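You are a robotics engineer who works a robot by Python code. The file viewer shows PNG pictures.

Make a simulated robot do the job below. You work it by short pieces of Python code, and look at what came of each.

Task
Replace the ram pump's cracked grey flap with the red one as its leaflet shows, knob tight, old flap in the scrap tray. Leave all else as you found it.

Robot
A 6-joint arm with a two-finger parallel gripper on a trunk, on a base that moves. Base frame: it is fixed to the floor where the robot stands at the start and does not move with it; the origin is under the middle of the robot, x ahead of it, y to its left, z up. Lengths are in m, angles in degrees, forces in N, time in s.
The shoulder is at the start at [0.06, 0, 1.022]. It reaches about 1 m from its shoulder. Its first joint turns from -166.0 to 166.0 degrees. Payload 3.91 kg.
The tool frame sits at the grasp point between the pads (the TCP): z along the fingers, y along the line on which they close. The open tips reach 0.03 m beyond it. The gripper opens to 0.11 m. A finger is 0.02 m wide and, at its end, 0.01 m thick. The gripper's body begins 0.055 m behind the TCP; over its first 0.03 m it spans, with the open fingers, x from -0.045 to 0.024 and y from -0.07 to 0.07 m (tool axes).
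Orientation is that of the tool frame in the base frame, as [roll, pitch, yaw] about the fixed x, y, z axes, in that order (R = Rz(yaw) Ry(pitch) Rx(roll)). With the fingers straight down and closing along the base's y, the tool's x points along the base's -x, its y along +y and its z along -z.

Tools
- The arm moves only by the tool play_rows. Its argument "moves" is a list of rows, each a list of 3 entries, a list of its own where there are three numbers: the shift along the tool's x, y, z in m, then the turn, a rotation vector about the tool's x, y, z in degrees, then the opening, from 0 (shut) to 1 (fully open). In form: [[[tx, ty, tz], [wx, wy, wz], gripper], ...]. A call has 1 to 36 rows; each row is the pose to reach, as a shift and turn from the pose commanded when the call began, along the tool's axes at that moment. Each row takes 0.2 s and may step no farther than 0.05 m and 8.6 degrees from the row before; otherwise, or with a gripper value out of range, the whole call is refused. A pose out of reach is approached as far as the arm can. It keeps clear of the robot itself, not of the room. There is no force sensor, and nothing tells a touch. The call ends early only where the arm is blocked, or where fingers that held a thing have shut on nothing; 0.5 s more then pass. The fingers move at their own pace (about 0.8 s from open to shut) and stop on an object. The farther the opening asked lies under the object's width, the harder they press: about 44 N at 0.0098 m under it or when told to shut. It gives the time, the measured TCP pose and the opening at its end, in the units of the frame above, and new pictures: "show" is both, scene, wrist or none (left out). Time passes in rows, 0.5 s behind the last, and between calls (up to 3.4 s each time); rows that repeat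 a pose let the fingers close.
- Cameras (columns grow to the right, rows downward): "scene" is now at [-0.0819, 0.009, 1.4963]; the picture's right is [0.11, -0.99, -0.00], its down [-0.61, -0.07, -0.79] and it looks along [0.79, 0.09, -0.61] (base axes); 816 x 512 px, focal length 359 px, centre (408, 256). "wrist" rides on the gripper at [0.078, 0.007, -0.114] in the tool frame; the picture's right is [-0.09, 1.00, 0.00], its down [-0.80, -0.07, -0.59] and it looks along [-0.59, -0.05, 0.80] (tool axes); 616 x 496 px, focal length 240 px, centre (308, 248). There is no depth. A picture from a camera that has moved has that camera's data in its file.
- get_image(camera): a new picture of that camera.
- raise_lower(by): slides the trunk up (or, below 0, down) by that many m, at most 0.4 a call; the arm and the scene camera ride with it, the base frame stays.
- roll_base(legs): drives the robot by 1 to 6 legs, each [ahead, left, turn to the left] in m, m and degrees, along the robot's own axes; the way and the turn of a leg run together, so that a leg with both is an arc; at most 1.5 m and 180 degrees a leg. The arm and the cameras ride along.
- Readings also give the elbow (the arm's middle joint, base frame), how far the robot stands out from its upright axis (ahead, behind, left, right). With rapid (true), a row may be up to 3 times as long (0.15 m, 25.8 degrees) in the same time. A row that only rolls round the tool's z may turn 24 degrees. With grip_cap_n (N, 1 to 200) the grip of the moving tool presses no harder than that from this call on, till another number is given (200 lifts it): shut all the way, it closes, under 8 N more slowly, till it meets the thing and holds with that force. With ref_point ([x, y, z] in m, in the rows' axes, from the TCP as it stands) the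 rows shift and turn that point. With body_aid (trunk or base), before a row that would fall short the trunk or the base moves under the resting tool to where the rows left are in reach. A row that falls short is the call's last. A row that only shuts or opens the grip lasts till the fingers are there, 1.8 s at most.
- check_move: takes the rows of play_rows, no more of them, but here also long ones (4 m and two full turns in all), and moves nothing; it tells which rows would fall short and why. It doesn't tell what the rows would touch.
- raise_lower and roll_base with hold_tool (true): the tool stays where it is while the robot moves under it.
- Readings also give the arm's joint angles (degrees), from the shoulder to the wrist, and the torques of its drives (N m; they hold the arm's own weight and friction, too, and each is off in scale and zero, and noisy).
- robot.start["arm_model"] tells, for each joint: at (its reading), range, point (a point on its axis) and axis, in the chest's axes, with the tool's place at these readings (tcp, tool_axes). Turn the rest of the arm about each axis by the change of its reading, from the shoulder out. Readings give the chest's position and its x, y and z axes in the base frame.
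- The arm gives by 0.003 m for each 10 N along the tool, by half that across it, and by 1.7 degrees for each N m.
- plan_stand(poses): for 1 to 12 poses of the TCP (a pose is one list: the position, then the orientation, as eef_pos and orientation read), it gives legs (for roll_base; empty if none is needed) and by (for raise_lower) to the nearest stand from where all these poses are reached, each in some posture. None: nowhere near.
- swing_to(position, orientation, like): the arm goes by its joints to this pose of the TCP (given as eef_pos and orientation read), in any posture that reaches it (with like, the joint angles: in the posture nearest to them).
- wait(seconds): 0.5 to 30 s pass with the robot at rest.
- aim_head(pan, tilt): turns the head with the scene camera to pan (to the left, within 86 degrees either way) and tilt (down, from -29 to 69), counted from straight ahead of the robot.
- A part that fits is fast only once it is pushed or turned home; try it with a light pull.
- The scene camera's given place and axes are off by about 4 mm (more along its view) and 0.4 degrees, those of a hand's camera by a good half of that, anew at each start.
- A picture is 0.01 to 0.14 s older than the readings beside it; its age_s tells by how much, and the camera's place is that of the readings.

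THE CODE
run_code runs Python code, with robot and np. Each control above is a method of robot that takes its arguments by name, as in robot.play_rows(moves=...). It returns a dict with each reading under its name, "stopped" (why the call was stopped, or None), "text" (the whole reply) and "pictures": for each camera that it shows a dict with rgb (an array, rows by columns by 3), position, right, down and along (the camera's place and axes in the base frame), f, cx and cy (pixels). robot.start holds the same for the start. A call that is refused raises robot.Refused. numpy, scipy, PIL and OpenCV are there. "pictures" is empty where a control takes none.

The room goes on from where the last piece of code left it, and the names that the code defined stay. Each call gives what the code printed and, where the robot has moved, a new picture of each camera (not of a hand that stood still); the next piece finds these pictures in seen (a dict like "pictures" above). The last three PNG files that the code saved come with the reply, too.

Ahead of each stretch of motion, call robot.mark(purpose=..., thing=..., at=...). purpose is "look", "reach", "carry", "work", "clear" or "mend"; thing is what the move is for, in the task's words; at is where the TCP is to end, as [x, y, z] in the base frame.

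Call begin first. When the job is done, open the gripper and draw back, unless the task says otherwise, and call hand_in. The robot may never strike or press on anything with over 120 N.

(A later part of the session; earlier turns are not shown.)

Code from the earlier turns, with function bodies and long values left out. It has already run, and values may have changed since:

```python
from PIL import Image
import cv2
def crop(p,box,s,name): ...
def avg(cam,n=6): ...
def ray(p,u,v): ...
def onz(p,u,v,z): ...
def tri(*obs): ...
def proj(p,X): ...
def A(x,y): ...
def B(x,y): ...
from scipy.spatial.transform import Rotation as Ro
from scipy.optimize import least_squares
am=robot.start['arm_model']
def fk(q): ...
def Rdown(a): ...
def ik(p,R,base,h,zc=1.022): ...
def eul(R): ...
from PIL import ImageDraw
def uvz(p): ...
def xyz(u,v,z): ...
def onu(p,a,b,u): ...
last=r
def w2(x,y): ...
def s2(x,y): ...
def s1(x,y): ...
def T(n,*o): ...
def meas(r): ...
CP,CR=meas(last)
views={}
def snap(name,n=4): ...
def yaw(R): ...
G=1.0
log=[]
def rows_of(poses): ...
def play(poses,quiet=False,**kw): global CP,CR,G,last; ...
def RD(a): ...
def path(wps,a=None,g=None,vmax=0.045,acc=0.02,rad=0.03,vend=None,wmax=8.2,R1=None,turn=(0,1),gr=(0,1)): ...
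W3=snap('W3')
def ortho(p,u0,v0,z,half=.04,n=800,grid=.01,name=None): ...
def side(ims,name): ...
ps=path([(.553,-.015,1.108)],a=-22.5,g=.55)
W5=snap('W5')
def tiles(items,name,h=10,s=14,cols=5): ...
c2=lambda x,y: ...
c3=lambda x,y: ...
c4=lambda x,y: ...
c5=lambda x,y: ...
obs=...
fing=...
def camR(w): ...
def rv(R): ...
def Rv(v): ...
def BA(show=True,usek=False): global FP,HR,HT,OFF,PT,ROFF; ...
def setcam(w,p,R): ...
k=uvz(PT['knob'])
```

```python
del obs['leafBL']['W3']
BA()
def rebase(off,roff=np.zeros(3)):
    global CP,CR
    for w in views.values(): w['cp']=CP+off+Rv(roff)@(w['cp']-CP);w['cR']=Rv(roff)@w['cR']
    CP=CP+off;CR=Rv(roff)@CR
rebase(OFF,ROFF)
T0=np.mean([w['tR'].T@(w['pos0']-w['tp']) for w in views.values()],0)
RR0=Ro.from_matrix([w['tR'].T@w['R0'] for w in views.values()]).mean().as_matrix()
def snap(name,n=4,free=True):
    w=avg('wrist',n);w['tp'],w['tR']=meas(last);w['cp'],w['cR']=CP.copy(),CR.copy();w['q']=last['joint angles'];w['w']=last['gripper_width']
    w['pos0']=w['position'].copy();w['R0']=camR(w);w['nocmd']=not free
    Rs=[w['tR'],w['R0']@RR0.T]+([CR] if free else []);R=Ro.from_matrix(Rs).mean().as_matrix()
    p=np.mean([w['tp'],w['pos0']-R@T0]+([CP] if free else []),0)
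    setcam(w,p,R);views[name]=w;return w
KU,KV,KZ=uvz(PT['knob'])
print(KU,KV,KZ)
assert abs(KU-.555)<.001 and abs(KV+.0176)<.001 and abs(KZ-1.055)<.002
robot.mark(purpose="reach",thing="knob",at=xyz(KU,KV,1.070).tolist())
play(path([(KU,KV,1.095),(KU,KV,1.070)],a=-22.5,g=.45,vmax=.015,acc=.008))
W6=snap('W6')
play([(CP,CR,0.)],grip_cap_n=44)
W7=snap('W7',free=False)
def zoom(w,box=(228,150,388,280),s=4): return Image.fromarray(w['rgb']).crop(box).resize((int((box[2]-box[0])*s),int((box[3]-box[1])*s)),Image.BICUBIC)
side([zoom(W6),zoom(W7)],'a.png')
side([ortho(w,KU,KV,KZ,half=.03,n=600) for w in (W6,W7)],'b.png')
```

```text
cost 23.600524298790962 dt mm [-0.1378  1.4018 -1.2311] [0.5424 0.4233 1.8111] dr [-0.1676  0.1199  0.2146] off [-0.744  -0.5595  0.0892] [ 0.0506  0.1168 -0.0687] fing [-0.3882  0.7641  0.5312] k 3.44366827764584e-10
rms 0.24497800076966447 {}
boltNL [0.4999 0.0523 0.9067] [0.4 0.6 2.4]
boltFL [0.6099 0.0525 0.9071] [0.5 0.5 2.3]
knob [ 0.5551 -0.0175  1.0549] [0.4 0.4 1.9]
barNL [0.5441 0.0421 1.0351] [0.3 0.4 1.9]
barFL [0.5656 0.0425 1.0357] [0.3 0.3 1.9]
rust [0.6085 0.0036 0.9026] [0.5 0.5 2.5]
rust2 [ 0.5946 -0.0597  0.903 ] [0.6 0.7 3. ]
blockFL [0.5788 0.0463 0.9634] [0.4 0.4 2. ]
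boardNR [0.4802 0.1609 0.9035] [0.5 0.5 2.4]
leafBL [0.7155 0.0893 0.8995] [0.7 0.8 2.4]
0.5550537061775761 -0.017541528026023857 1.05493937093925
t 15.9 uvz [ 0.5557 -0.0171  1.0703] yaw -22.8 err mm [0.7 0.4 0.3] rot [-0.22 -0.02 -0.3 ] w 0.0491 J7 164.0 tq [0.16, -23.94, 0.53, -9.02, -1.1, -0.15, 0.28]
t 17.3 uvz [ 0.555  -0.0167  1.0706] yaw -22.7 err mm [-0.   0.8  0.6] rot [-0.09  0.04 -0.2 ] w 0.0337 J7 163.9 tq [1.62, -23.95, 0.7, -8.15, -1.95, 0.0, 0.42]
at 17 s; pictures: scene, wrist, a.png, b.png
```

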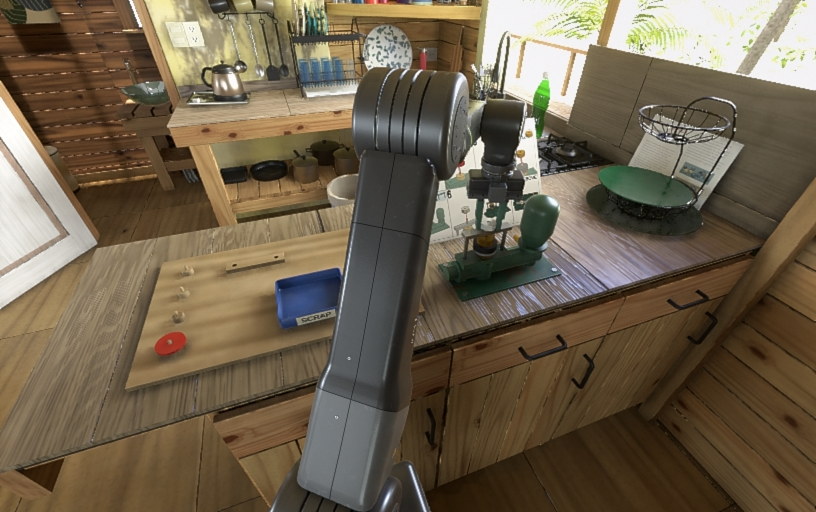

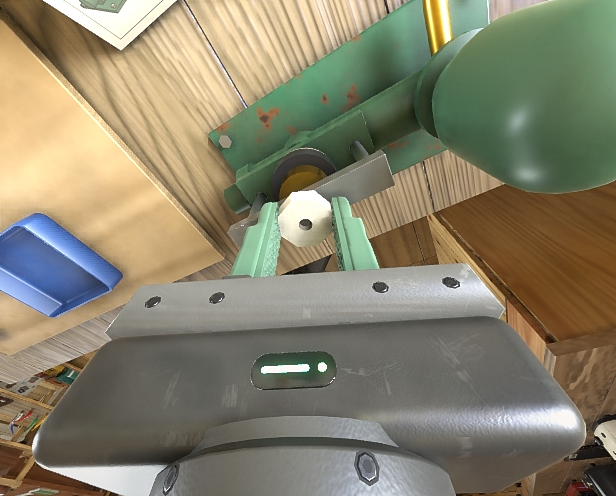

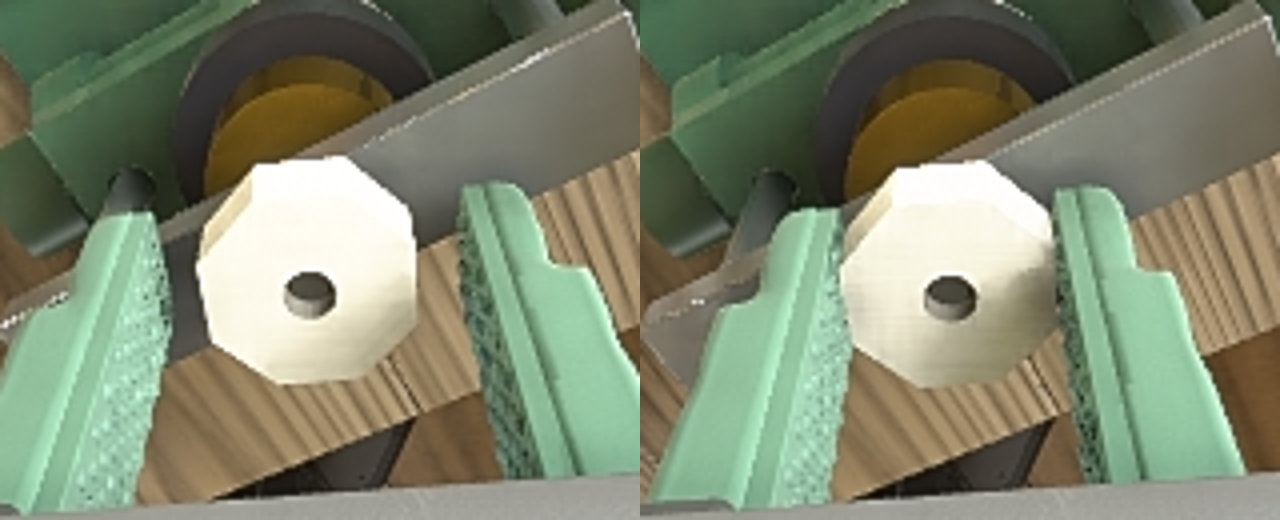

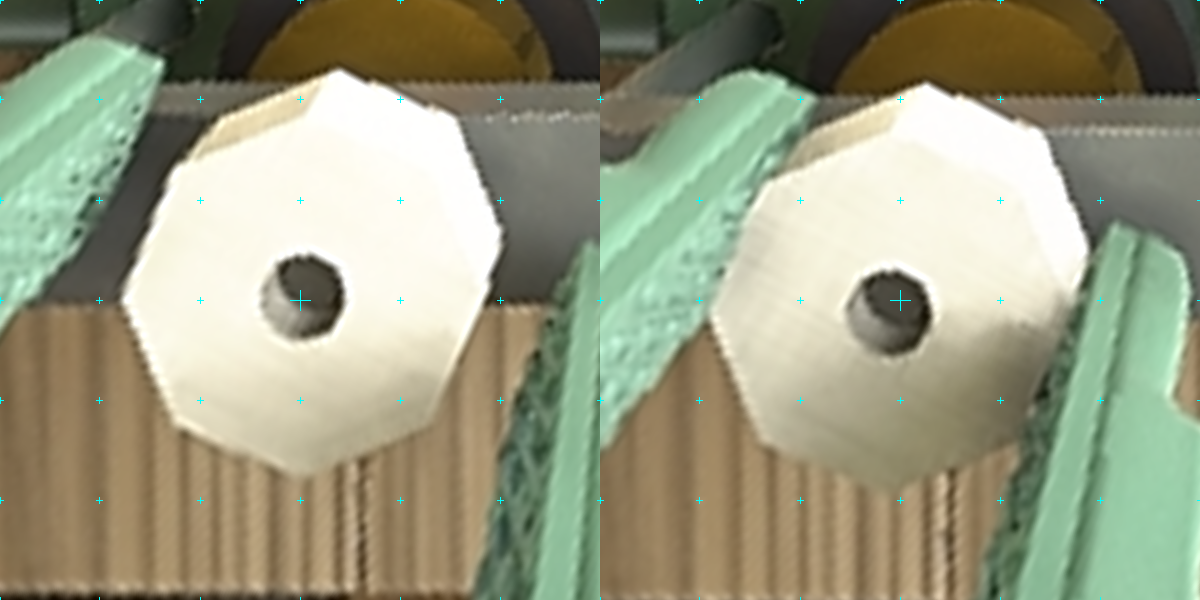

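```python
def roll(da,dz=0,step=20,**kw):
    """turn about the vertical by da (anticlockwise from above), rising by dz"""
    global CP,CR,last
    for n in range(1,40):
        k=np.arange(n);st=np.minimum(step,step*.4*(np.minimum(k,n-1-k)+1))
        if st.sum()>=abs(da): break
    f=np.cumsum(st)/st.sum()
    r=robot.play_rows(moves=[[[0,0,float(-dz*x)],[0,0,float(-da*x)],float(G)] for x in f],**kw);last=r
    CP=CP+CR@np.array([0,0,-dz]);CR=CR@Rv([0,0,np.radians(-da)]);p,R=meas(r);log.append((CP.copy(),CR.copy(),r))
    if r['stopped']: print('STOPPED',r['text'])
    print('t',r['t'],'uvz',uvz(p),'yaw %.1f'%yaw(R),'err mm',(uvz(p-CP)*1000).round(1),'rot',uvz(Ro.from_matrix(R@CR.T).as_rotvec(degrees=True)).round(2),'w',r['gripper_width'],'J7',r['joint angles'][6],'tq',r['joint torques'])
    return r
robot.mark(purpose="work",thing="knob",at=xyz(KU,KV,1.0725).tolist())
r=roll(157.5,.0012)
W8=snap('W8',free=False)
side([zoom(W7),zoom(W8)],'a.png')
```

```text
t 19.7 uvz [ 0.5561 -0.0179  1.0713] yaw 135.0 err mm [ 1.  -0.3  0.1] rot [-0.    0.14  0.  ] w 0.0336 J7 6.1 tq [0.54, -25.75, 1.02, -9.02, -1.29, 0.72, 0.24]
at 20 s; pictures: scene, wrist, a.png
```

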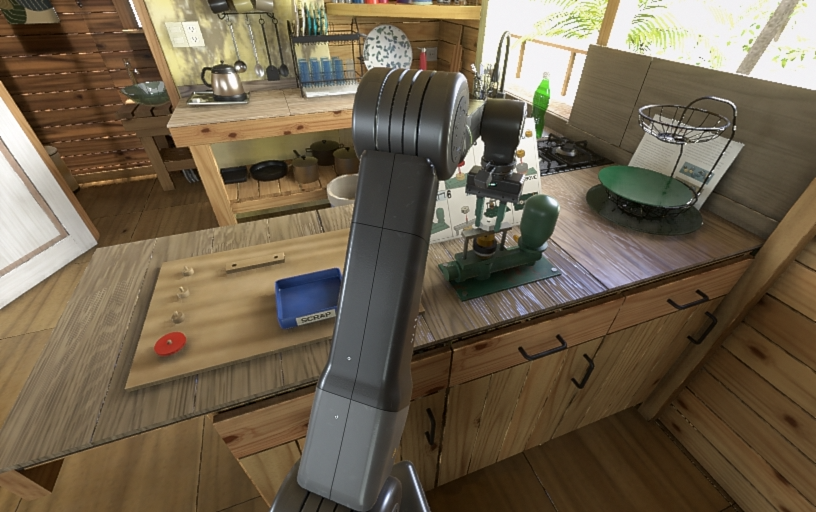

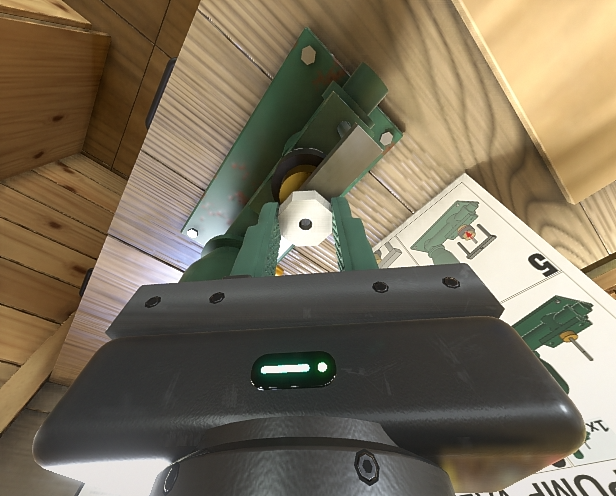

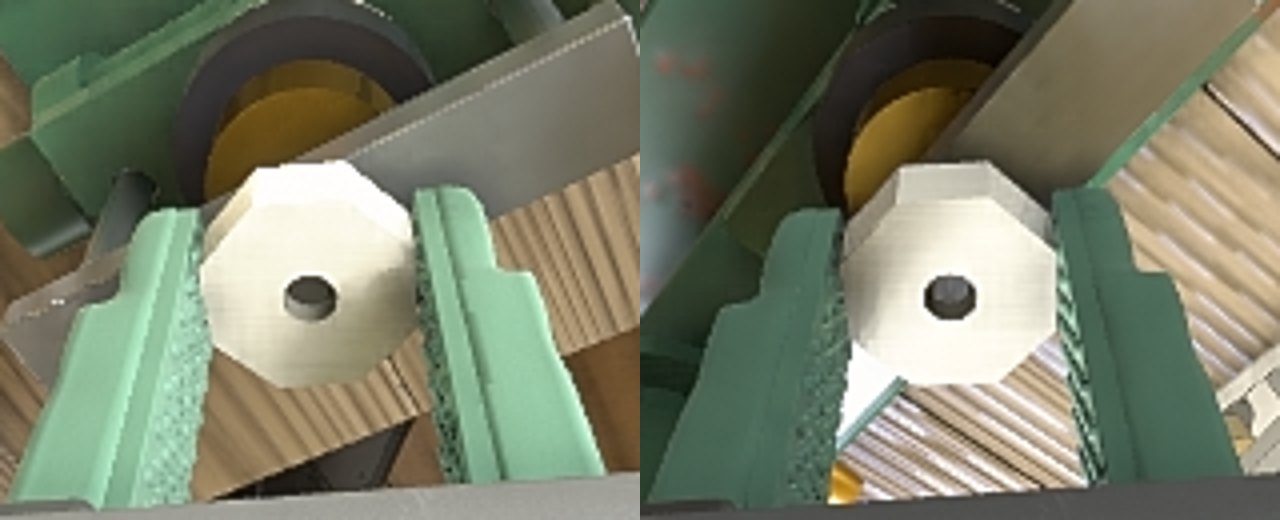

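```python
def jac(q):
    R=np.eye(3);t=np.zeros(3);ax_=[];pt_=[]
    for i in range(7):
        ax=np.array(am['axis'][i]);pt=np.array(am['point'][i])
        if not ax.any(): continue
        ax_.append(R@ax);pt_.append(R@pt+t)
        Ri=Rv(ax/np.linalg.norm(ax)*np.radians(q[i]-am['at'][i]));t=t+R@(pt-Ri@pt);R=R@Ri
    p=R@np.array(am['tcp'])+t+np.array([0,0,-.022])
    return np.array([np.cross(a,p-o) for a,o in zip(ax_,pt_)])
def force(r,base):
    d=np.delete(np.array(r['joint torques'])-base,2);w=1/np.array([.5,.6,.4,.12,.12,.1])
    return -np.linalg.lstsq(jac(r['joint angles'])*w[:,None],d*w,rcond=None)[0].round(1)
TQ0=np.array([.4,-23.8,.7,-9.0,-1.13,-.13,.28])
print(force(log[-2][2],TQ0),force(last,TQ0))
r=roll(170,.001);print(force(last,TQ0))
W9=snap('W9',free=False)
side([zoom(W8),zoom(W9)],'a.png')
Image.fromarray(W8['rgb']).crop((370,160,616,400)).resize((246*4,240*4),Image.BICUBIC).rotate(135,expand=False,resample=Image.BICUBIC).save('b.png')
```

```text
[2.6 2.  0.3] [ 2.8 -2.4 -3.2]
t 22.2 uvz [ 0.5557 -0.0176  1.0706] yaw 304.9 err mm [ 0.6 -0.1 -1.6] rot [ 0.2  -0.11 -0.1 ] w 0.0336 J7 -163.8 tq [1.26, -25.08, 0.51, -10.6, -1.83, -0.66, 0.29]
[-0.5  3.1 -2.4]
at 22 s; pictures: scene, wrist, a.png, b.png
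```

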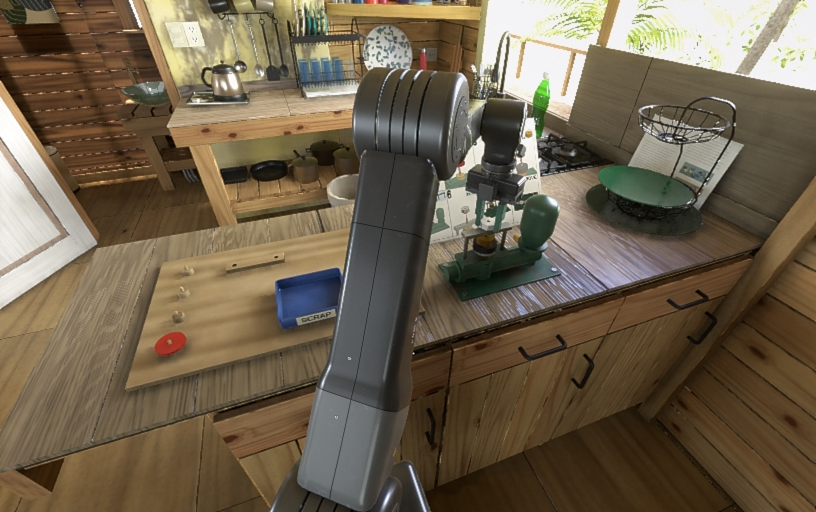

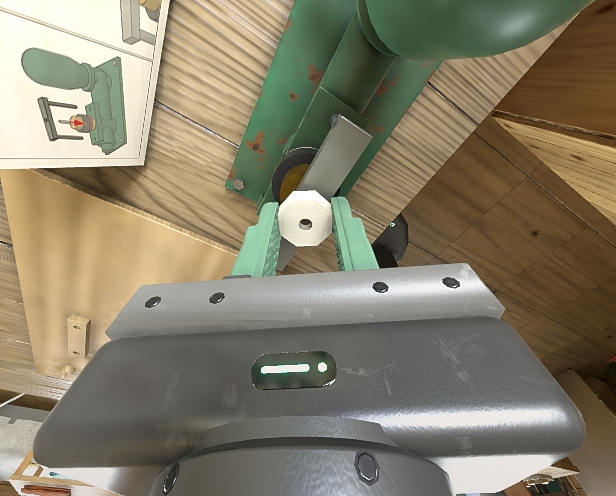

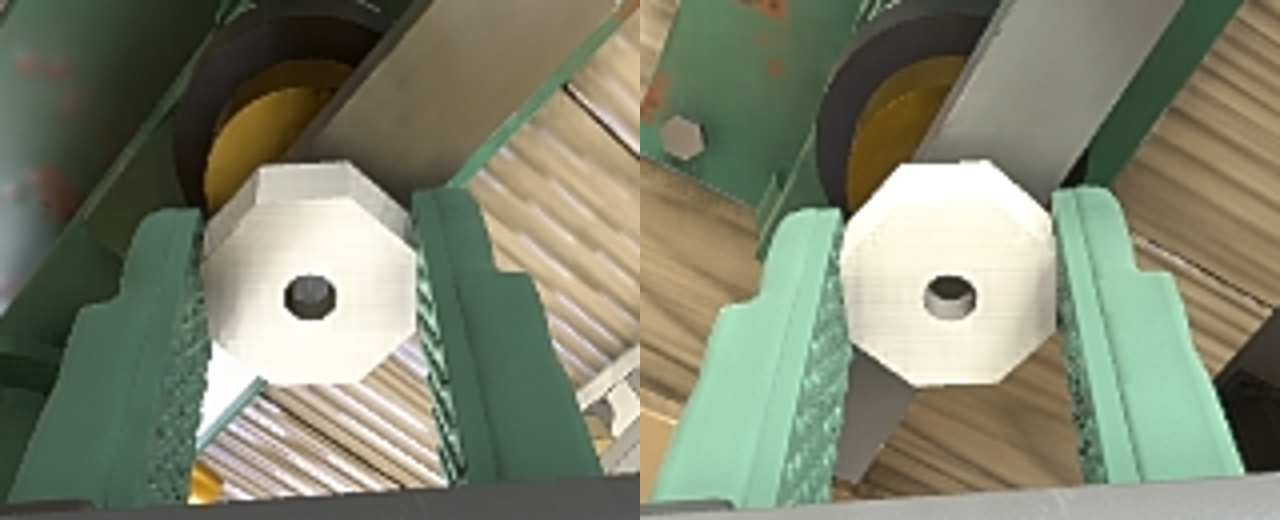

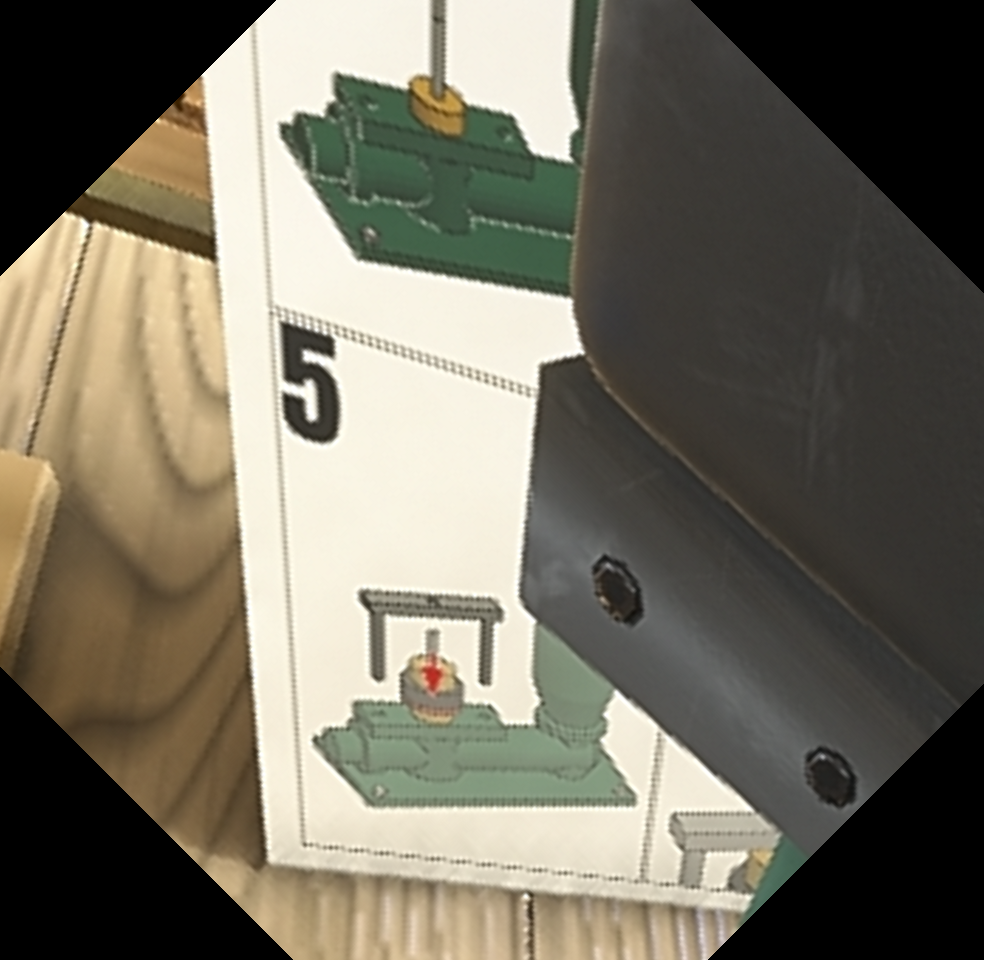

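```python
def shift(du=0,dv=0,dz=0,n=1,g=None,**kw):
    d=xyz(du,dv,dz);return play([(CP+d*(i+1)/n,CR,G if g is None else g) for i in range(n)],**kw)
shift(dz=.0025);print(force(last,TQ0))
W10=snap('W10',free=False)
side([zoom(W9),zoom(W10)],'a.png')
```

```text
t 22.6 uvz [ 0.5557 -0.0176  1.0706] yaw 305.0 err mm [ 0.6 -0.1 -4.1] rot [ 0.28 -0.05 -0.  ] w 0.0336 J7 -163.9 tq [0.81, -29.79, 1.08, -13.0, -2.28, -0.44, 0.27]
[  0.    2.3 -10.3]
at 23 s; pictures: scene, wrist, a.png
```

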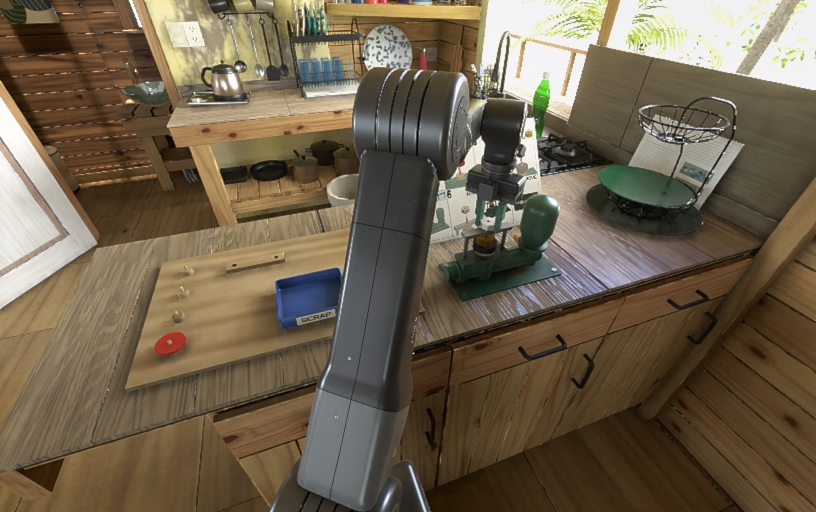

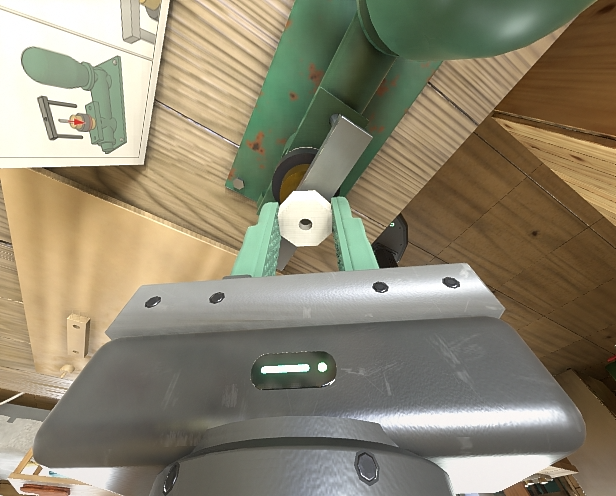

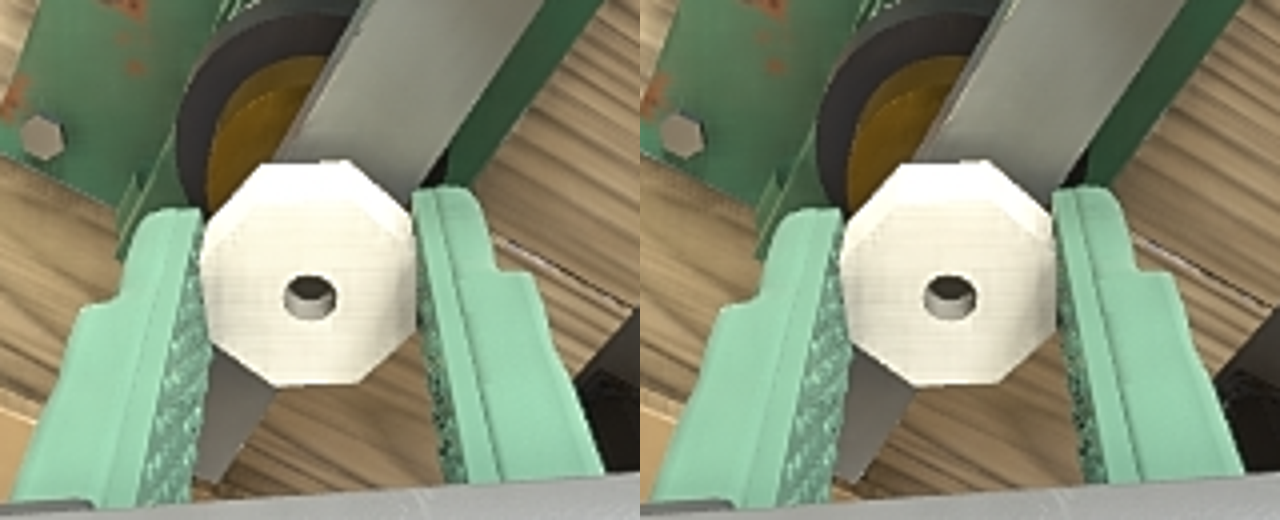

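```python
robot.mark(purpose="work",thing="knob",at=xyz(KU,KV,1.074).tolist())
p=xyz(KU+.0003,KV,1.071)
play([(p,CR,0.),(p,CR,.45)])
roll(-315,step=23.5)
W11=snap('W11');tq11=last['joint torques']
play([(CP,CR,0.)]);print(force(last,TQ0))
W12=snap('W12',free=False)
roll(160,.003);print(force(last,TQ0))
W13=snap('W13',free=False)
side([zoom(W11,s=3),zoom(W12,s=3),zoom(W13,s=3)],'a.png')
```

```text
t 23.5 uvz [ 0.5563 -0.0174  1.0709] yaw 305.0 err mm [ 1.   0.1 -0.1] rot [-0.06  0.08  0.  ] w 0.0493 J7 -163.7 tq [0.58, -23.03, 0.87, -8.96, -1.24, -0.01, 0.39]
t 27.1 uvz [ 0.5561 -0.0174  1.0708] yaw -10.3 err mm [ 0.8  0.1 -0.2] rot [ 0.  -0.  -0.3] w 0.0493 J7 151.6 tq [0.29, -23.45, 0.96, -8.52, -1.18, -0.16, 0.29]
t 28.4 uvz [ 0.5554 -0.0176  1.0698] yaw -10.0 err mm [ 0.1 -0.1 -1.2] rot [-0.02 -0.1  -0.  ] w 0.0339 J7 151.2 tq [-0.48, -23.23, 0.64, -9.54, -0.57, -0.17, 0.35]
[-1.7 -1.4  0.2]
t 30.8 uvz [ 0.5563 -0.0169  1.0719] yaw 150.0 err mm [ 0.9  0.7 -2.1] rot [ 0.14  0.04 -0.  ] w 0.0339 J7 -8.8 tq [0.52, -29.99, 0.33, -11.85, -1.57, 0.43, 0.26]
[  1.5  -2.  -10.1]
at 31 s; pictures: scene, wrist, a.png
```

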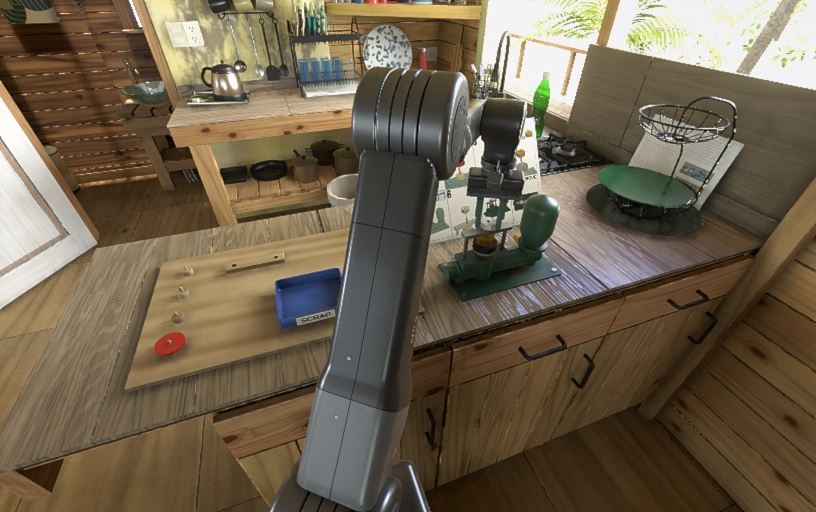

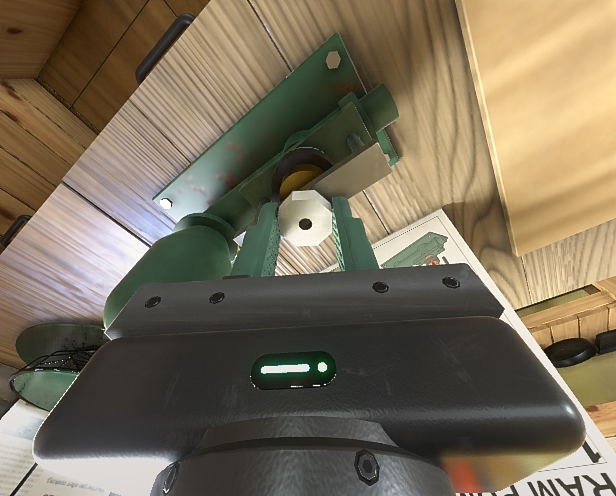

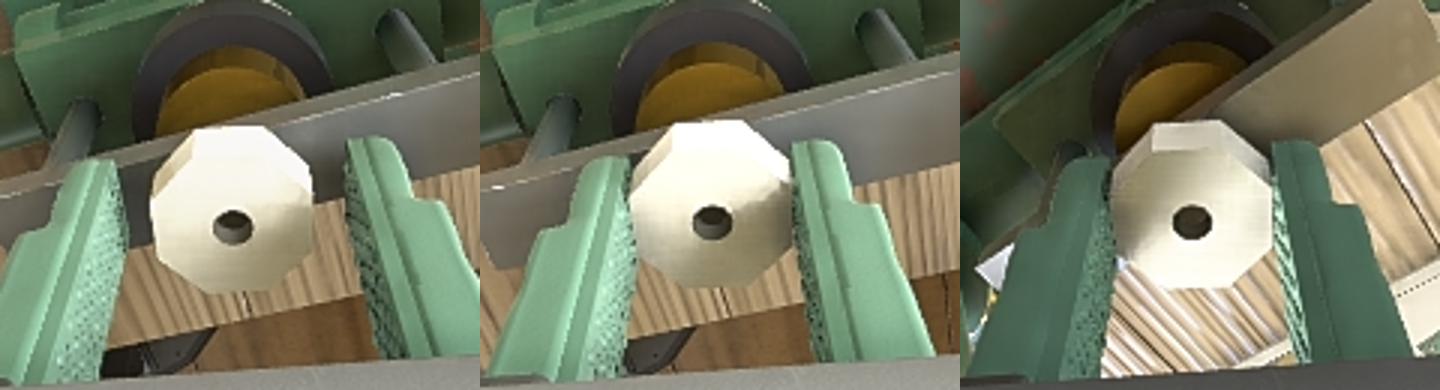

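```python
roll(158,0);print(force(last,TQ0))
W14=snap('W14',free=False)
side([zoom(W13),zoom(W14)],'a.png')
```

```text
t 33.1 uvz [ 0.5548 -0.0164  1.0728] yaw 308.0 err mm [-0.5  1.1 -1.2] rot [ 0.12 -0.16  0.  ] w 0.0338 J7 -166.8 tq [1.57, -27.53, 0.16, -12.09, -1.9, -0.7, 0.33]
[-0.9  2.9 -6.3]
at 33 s; pictures: scene, wrist, a.png
```

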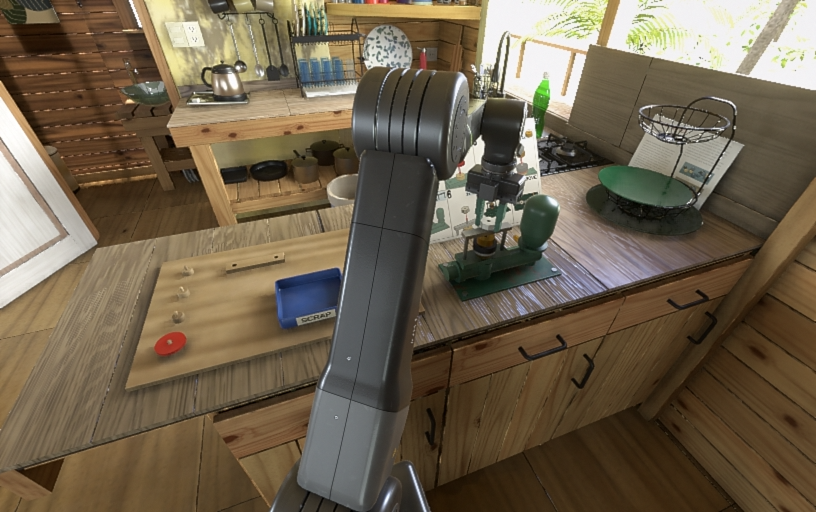

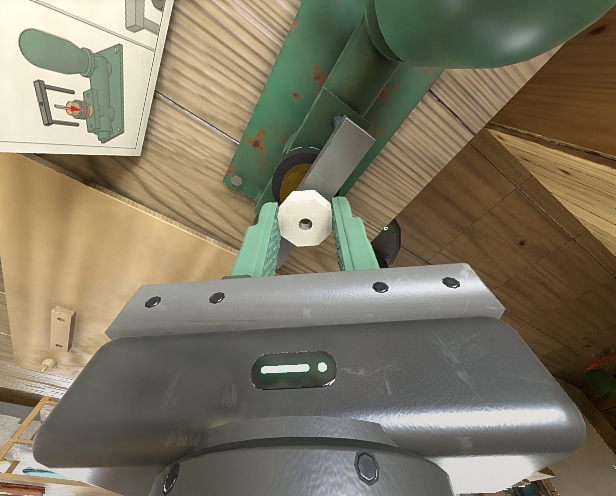

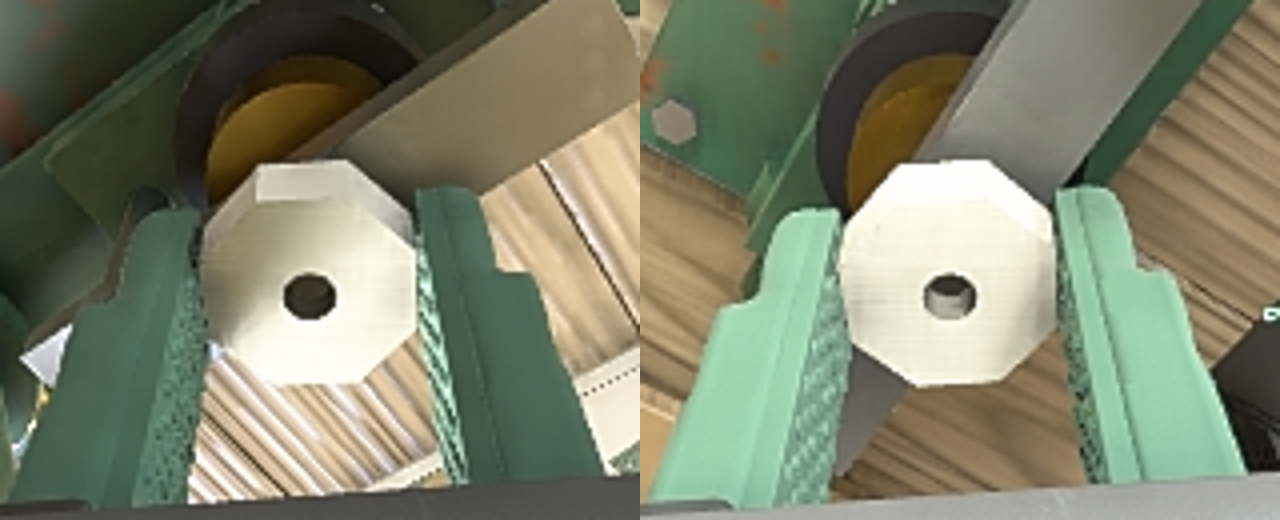

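```python
p=xyz(KU+.0003,KV,1.072)
play([(p,CR,0.),(p,CR,.45)])
roll(-315,step=23.5)
W15=snap('W15')
play([(CP,CR,0.)]);print(force(last,TQ0))
W16=snap('W16',free=False)
roll(142,.003);print(force(last,TQ0))
W17=snap('W17',free=False)
side([zoom(W15,s=3),zoom(W16,s=3),zoom(W17,s=3)],'a.png')
```

```text
t 34.1 uvz [ 0.5556 -0.0178  1.0714] yaw 308.1 err mm [ 0.2 -0.3 -0.6] rot [ 0.06 -0.08  0.1 ] w 0.05 J7 -167.0 tq [-0.02, -24.3, 0.88, -8.44, -1.05, -0.16, 0.37]
t 37.7 uvz [ 0.5559 -0.0164  1.0719] yaw -7.3 err mm [ 0.5  1.2 -0.1] rot [-0.07  0.21 -0.3 ] w 0.05 J7 148.5 tq [1.17, -23.8, 0.64, -9.5, -1.18, -0.03, 0.23]
t 38.7 uvz [ 0.5547 -0.0172  1.0711] yaw -7.2 err mm [-0.6  0.3 -0.9] rot [-0.11 -0.09 -0.2 ] w 0.0344 J7 148.5 tq [-0.55, -23.75, 0.38, -9.3, -0.82, -0.36, 0.31]
[-1.7 -0.5  0. ]
t 40.9 uvz [ 0.5557 -0.0177  1.0739] yaw 134.8 err mm [ 0.4 -0.1 -1.1] rot [-0.   0.  -0.2] w 0.0344 J7 6.4 tq [-0.32, -27.44, 0.83, -10.52, -1.23, 0.37, 0.26]
[ 0.9 -2.4 -6.1]
at 41 s; pictures: scene, wrist, a.png
```

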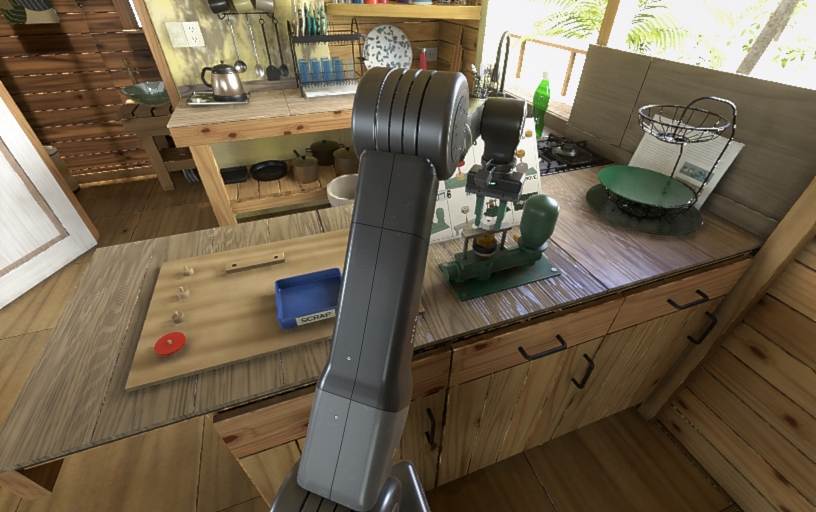

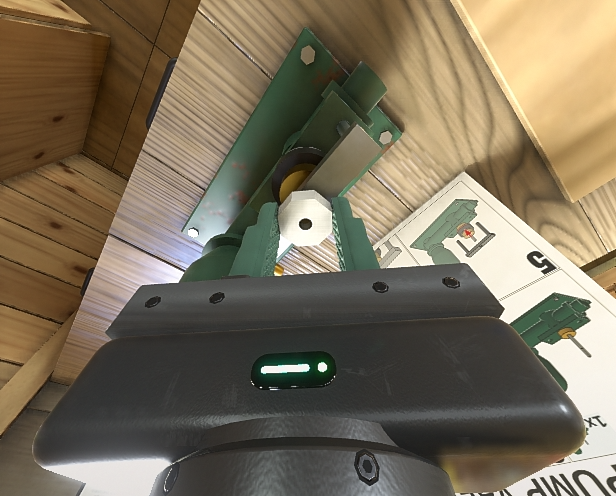

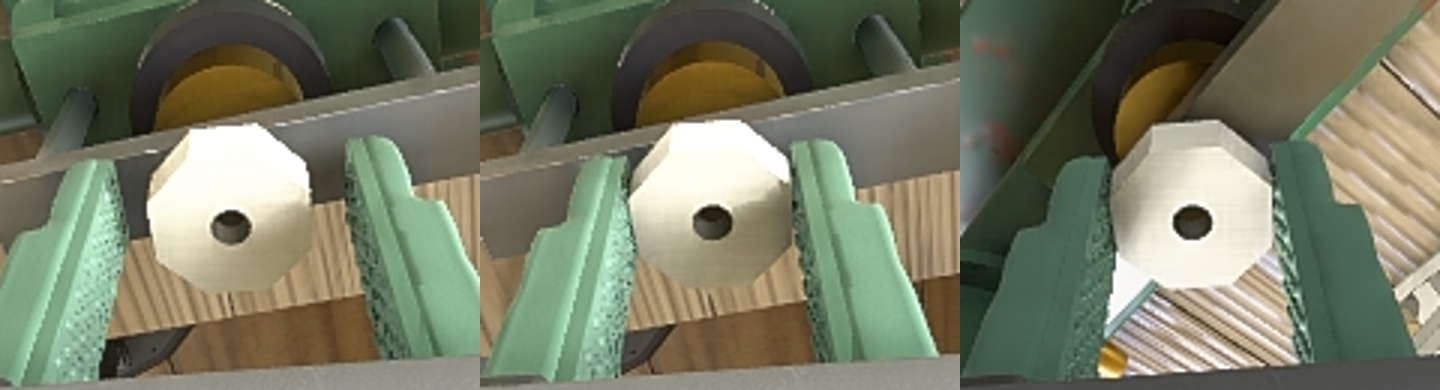

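```python
roll(90,.0008);F=force(last,TQ0);print(F)
if F[2]<-3:
    roll(82,.0005);F=force(last,TQ0);print(F)
W18=snap('W18',free=False)
side([zoom(W17),zoom(W18)],'a.png')
```

```text
t 42.6 uvz [ 0.5557 -0.0171  1.0742] yaw 224.8 err mm [ 0.4  0.4 -1.6] rot [ 0.28 -0.   -0.2 ] w 0.0344 J7 -83.7 tq [2.22, -29.51, 0.91, -12.87, -2.08, -0.68, 0.25]
[-0.5  3.1 -9. ]
t 44.1 uvz [ 0.5566 -0.0174  1.074 ] yaw 307.0 err mm [ 1.2  0.1 -2.3] rot [0.16 0.12 0.  ] w 0.0344 J7 -165.9 tq [2.16, -29.1, 0.56, -13.29, -2.22, -0.41, 0.3]
[ 0.3  2.8 -9.6]
at 44 s; pictures: scene, wrist, a.png
```

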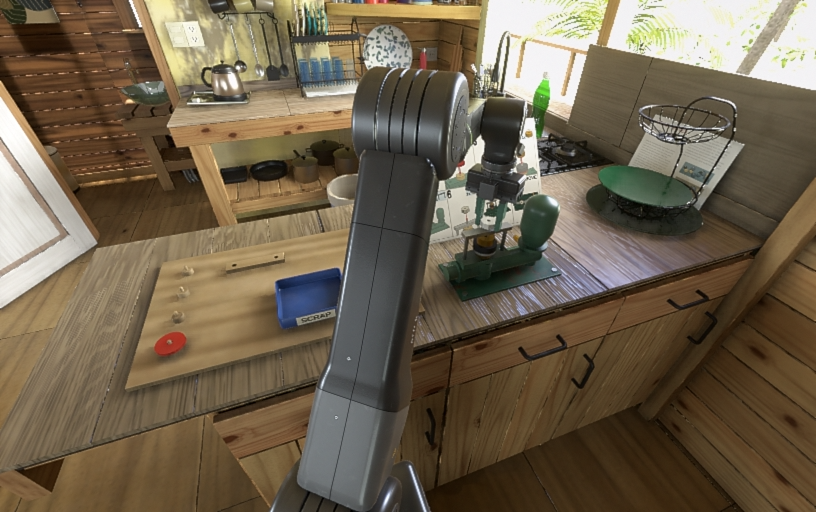

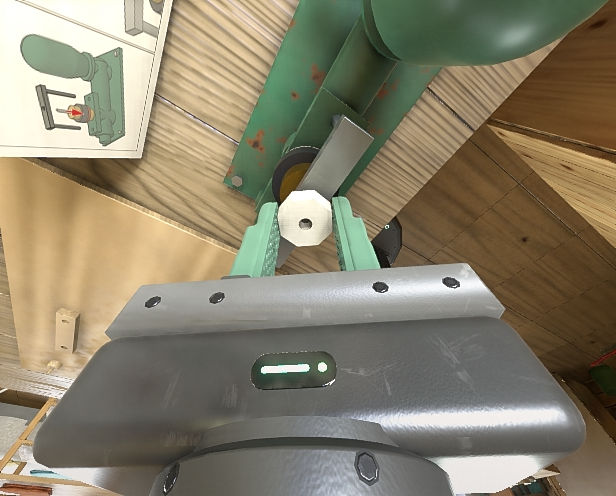

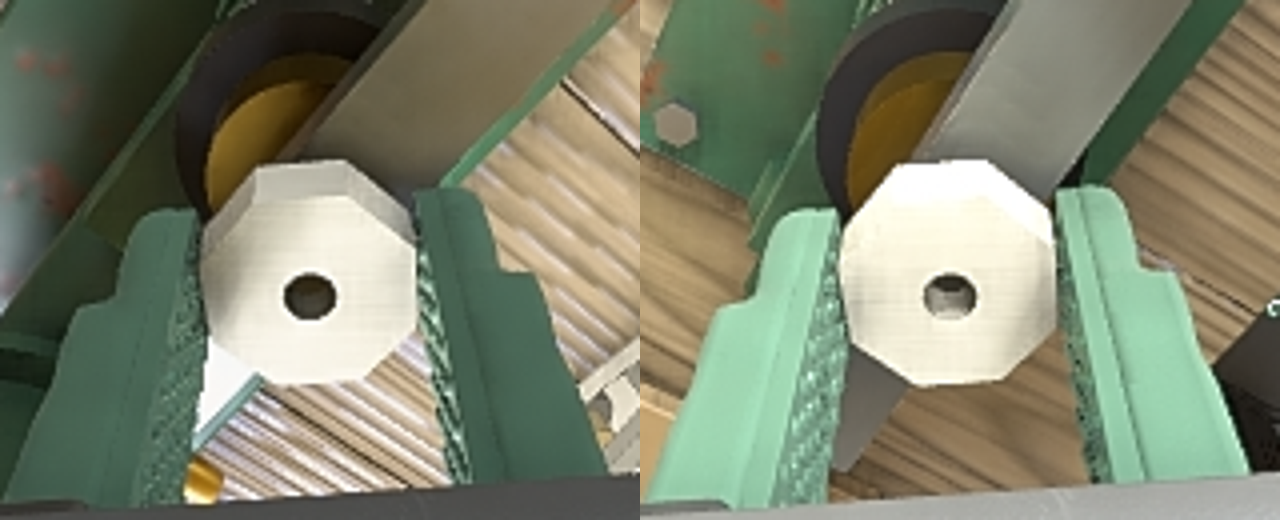

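```python
p=xyz(KU+.0003,KV,1.0732)
play([(p,CR,0.),(p,CR,.45)])
roll(-319,step=23.5)
W19=snap('W19')
play([(CP,CR,0.)]);print(force(last,TQ0))
W20=snap('W20',free=False)
roll(150,.003);F=force(last,TQ0);print(F)
if F[2]<-3:
    roll(170,.0005);F=force(last,TQ0);print(F)
W21=snap('W21',free=False)
side([zoom(W19,s=3),zoom(W20,s=3),zoom(W21,s=3)],'a.png')
```

```text
t 44.9 uvz [ 0.5568 -0.0174  1.0742] yaw 307.2 err mm [1.4 0.1 1. ] rot [-0.04 -0.28  0.2 ] w 0.0494 J7 -166.0 tq [0.8, -24.42, 0.53, -9.08, -0.99, -0.2, 0.28]
t 48.6 uvz [ 0.5553 -0.0183  1.0729] yaw -12.2 err mm [-0.  -0.7 -0.3] rot [ 0.17 -0.14 -0.2 ] w 0.0494 J7 153.3 tq [0.94, -23.81, 0.95, -9.74, -1.06, -0.04, 0.33]
t 49.6 uvz [ 0.5558 -0.0166  1.0735] yaw -12.3 err mm [0.4 1.  0.3] rot [ 0.02  0.1  -0.3 ] w 0.0348 J7 153.5 tq [-0.55, -23.4, 0.43, -9.31, -0.88, -0.24, 0.29]
[-1.2 -0.6  0.1]
t 52.0 uvz [ 0.5559 -0.0166  1.074 ] yaw 137.9 err mm [ 0.5  0.9 -2.2] rot [ 0.07  0.07 -0.1 ] w 0.0348 J7 3.3 tq [0.37, -28.32, 0.94, -12.53, -1.62, -0.44, 0.32]
[-1.2  0.9 -8. ]
t 54.5 uvz [ 0.5557 -0.017   1.0738] yaw 307.9 err mm [ 0.3  0.6 -2.9] rot [ 0.08  0.06 -0.1 ] w 0.0348 J7 -166.7 tq [-0.4, -29.35, 0.49, -12.97, -1.74, -0.4, 0.22]
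[-1.3  0.5 -9.8]
at 54 s; pictures: scene, wrist, a.png
```

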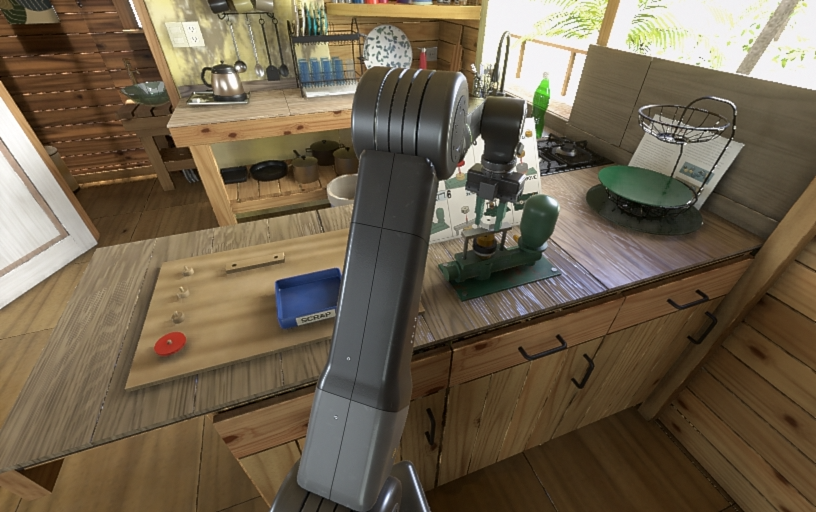

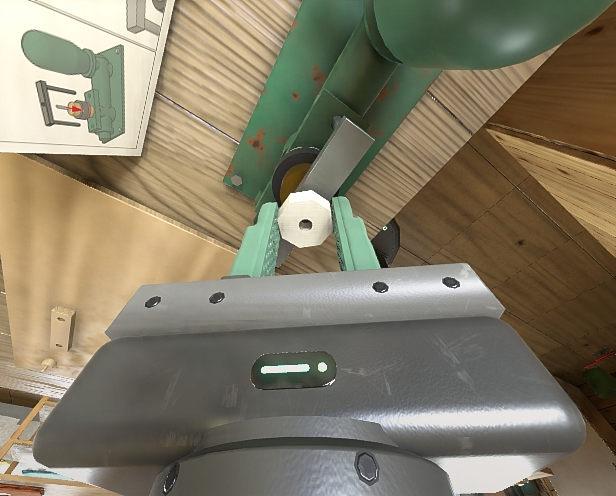

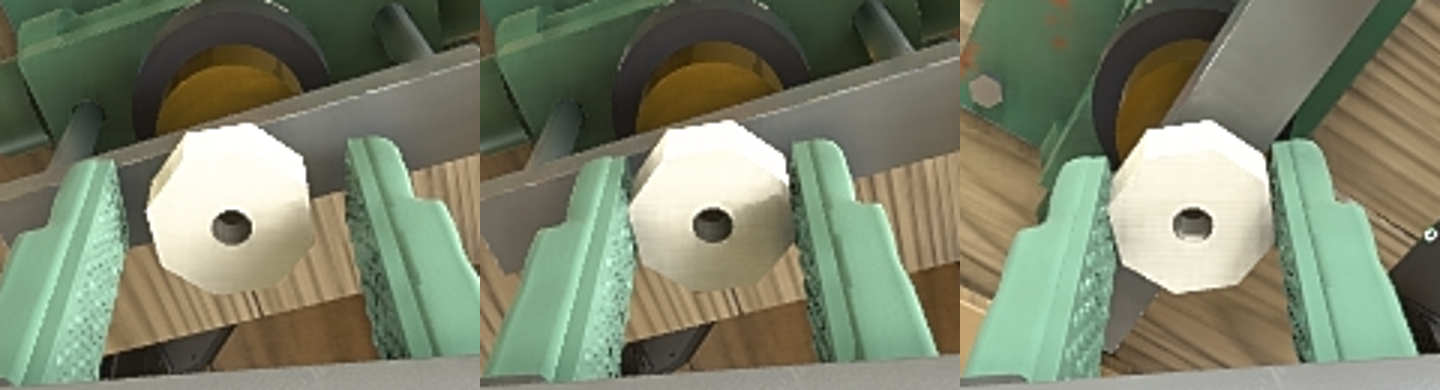

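```python
def gray(w): return cv2.cvtColor(w['rgb'],cv2.COLOR_RGB2GRAY)
side([ortho(views[v],KU,KV-.045,1.0354,half=.03,n=350) for v in ('W10','W14','W18','W21')],'a.png')
tiles([(views[v],305.5,224,v) for v in ('W6','W7','W8','W9','W10','W11','W12','W13','W14','W15','W16','W17','W18','W19','W20','W21')],'b.png',h=9,s=14,cols=6)
side([zoom(views[v],(270,0,500,250),3) for v in ('W14','W21')],'c.png')
for v in ['W%d'%i for i in range(6,22)]:
    w=views[v];print(v,uvz(w['p']),round(w['cp'][2],4),round(yaw(w['R'])))
```

```text
W6 [ 0.5547 -0.0176  1.07  ] 1.07 -23
W7 [ 0.5541 -0.0167  1.0708] 1.07 -23
W8 [ 0.5559 -0.0178  1.0707] 1.0712 135
W9 [ 0.5547 -0.0176  1.0715] 1.0722 305
W10 [ 0.5546 -0.0177  1.0715] 1.0747 305
W11 [ 0.5557 -0.0175  1.0707] 1.071 -10
W12 [ 0.5546 -0.0176  1.0702] 1.071 -10
W13 [ 0.5561 -0.0176  1.0718] 1.074 150
W14 [ 0.5542 -0.0167  1.0726] 1.074 308
W15 [ 0.5556 -0.0172  1.0719] 1.072 -7
W16 [ 0.5547 -0.0172  1.0721] 1.072 -7
W17 [ 0.5555 -0.0177  1.074 ] 1.075 135
W18 [ 0.555  -0.0173  1.0737] 1.0763 307
W19 [ 0.555  -0.0184  1.0731] 1.0732 -12
W20 [ 0.5546 -0.017   1.0737] 1.0732 -12
W21 [ 0.5552 -0.0178  1.0743] 1.0767 308
at 54 s; pictures: a.png, b.png, c.png
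```

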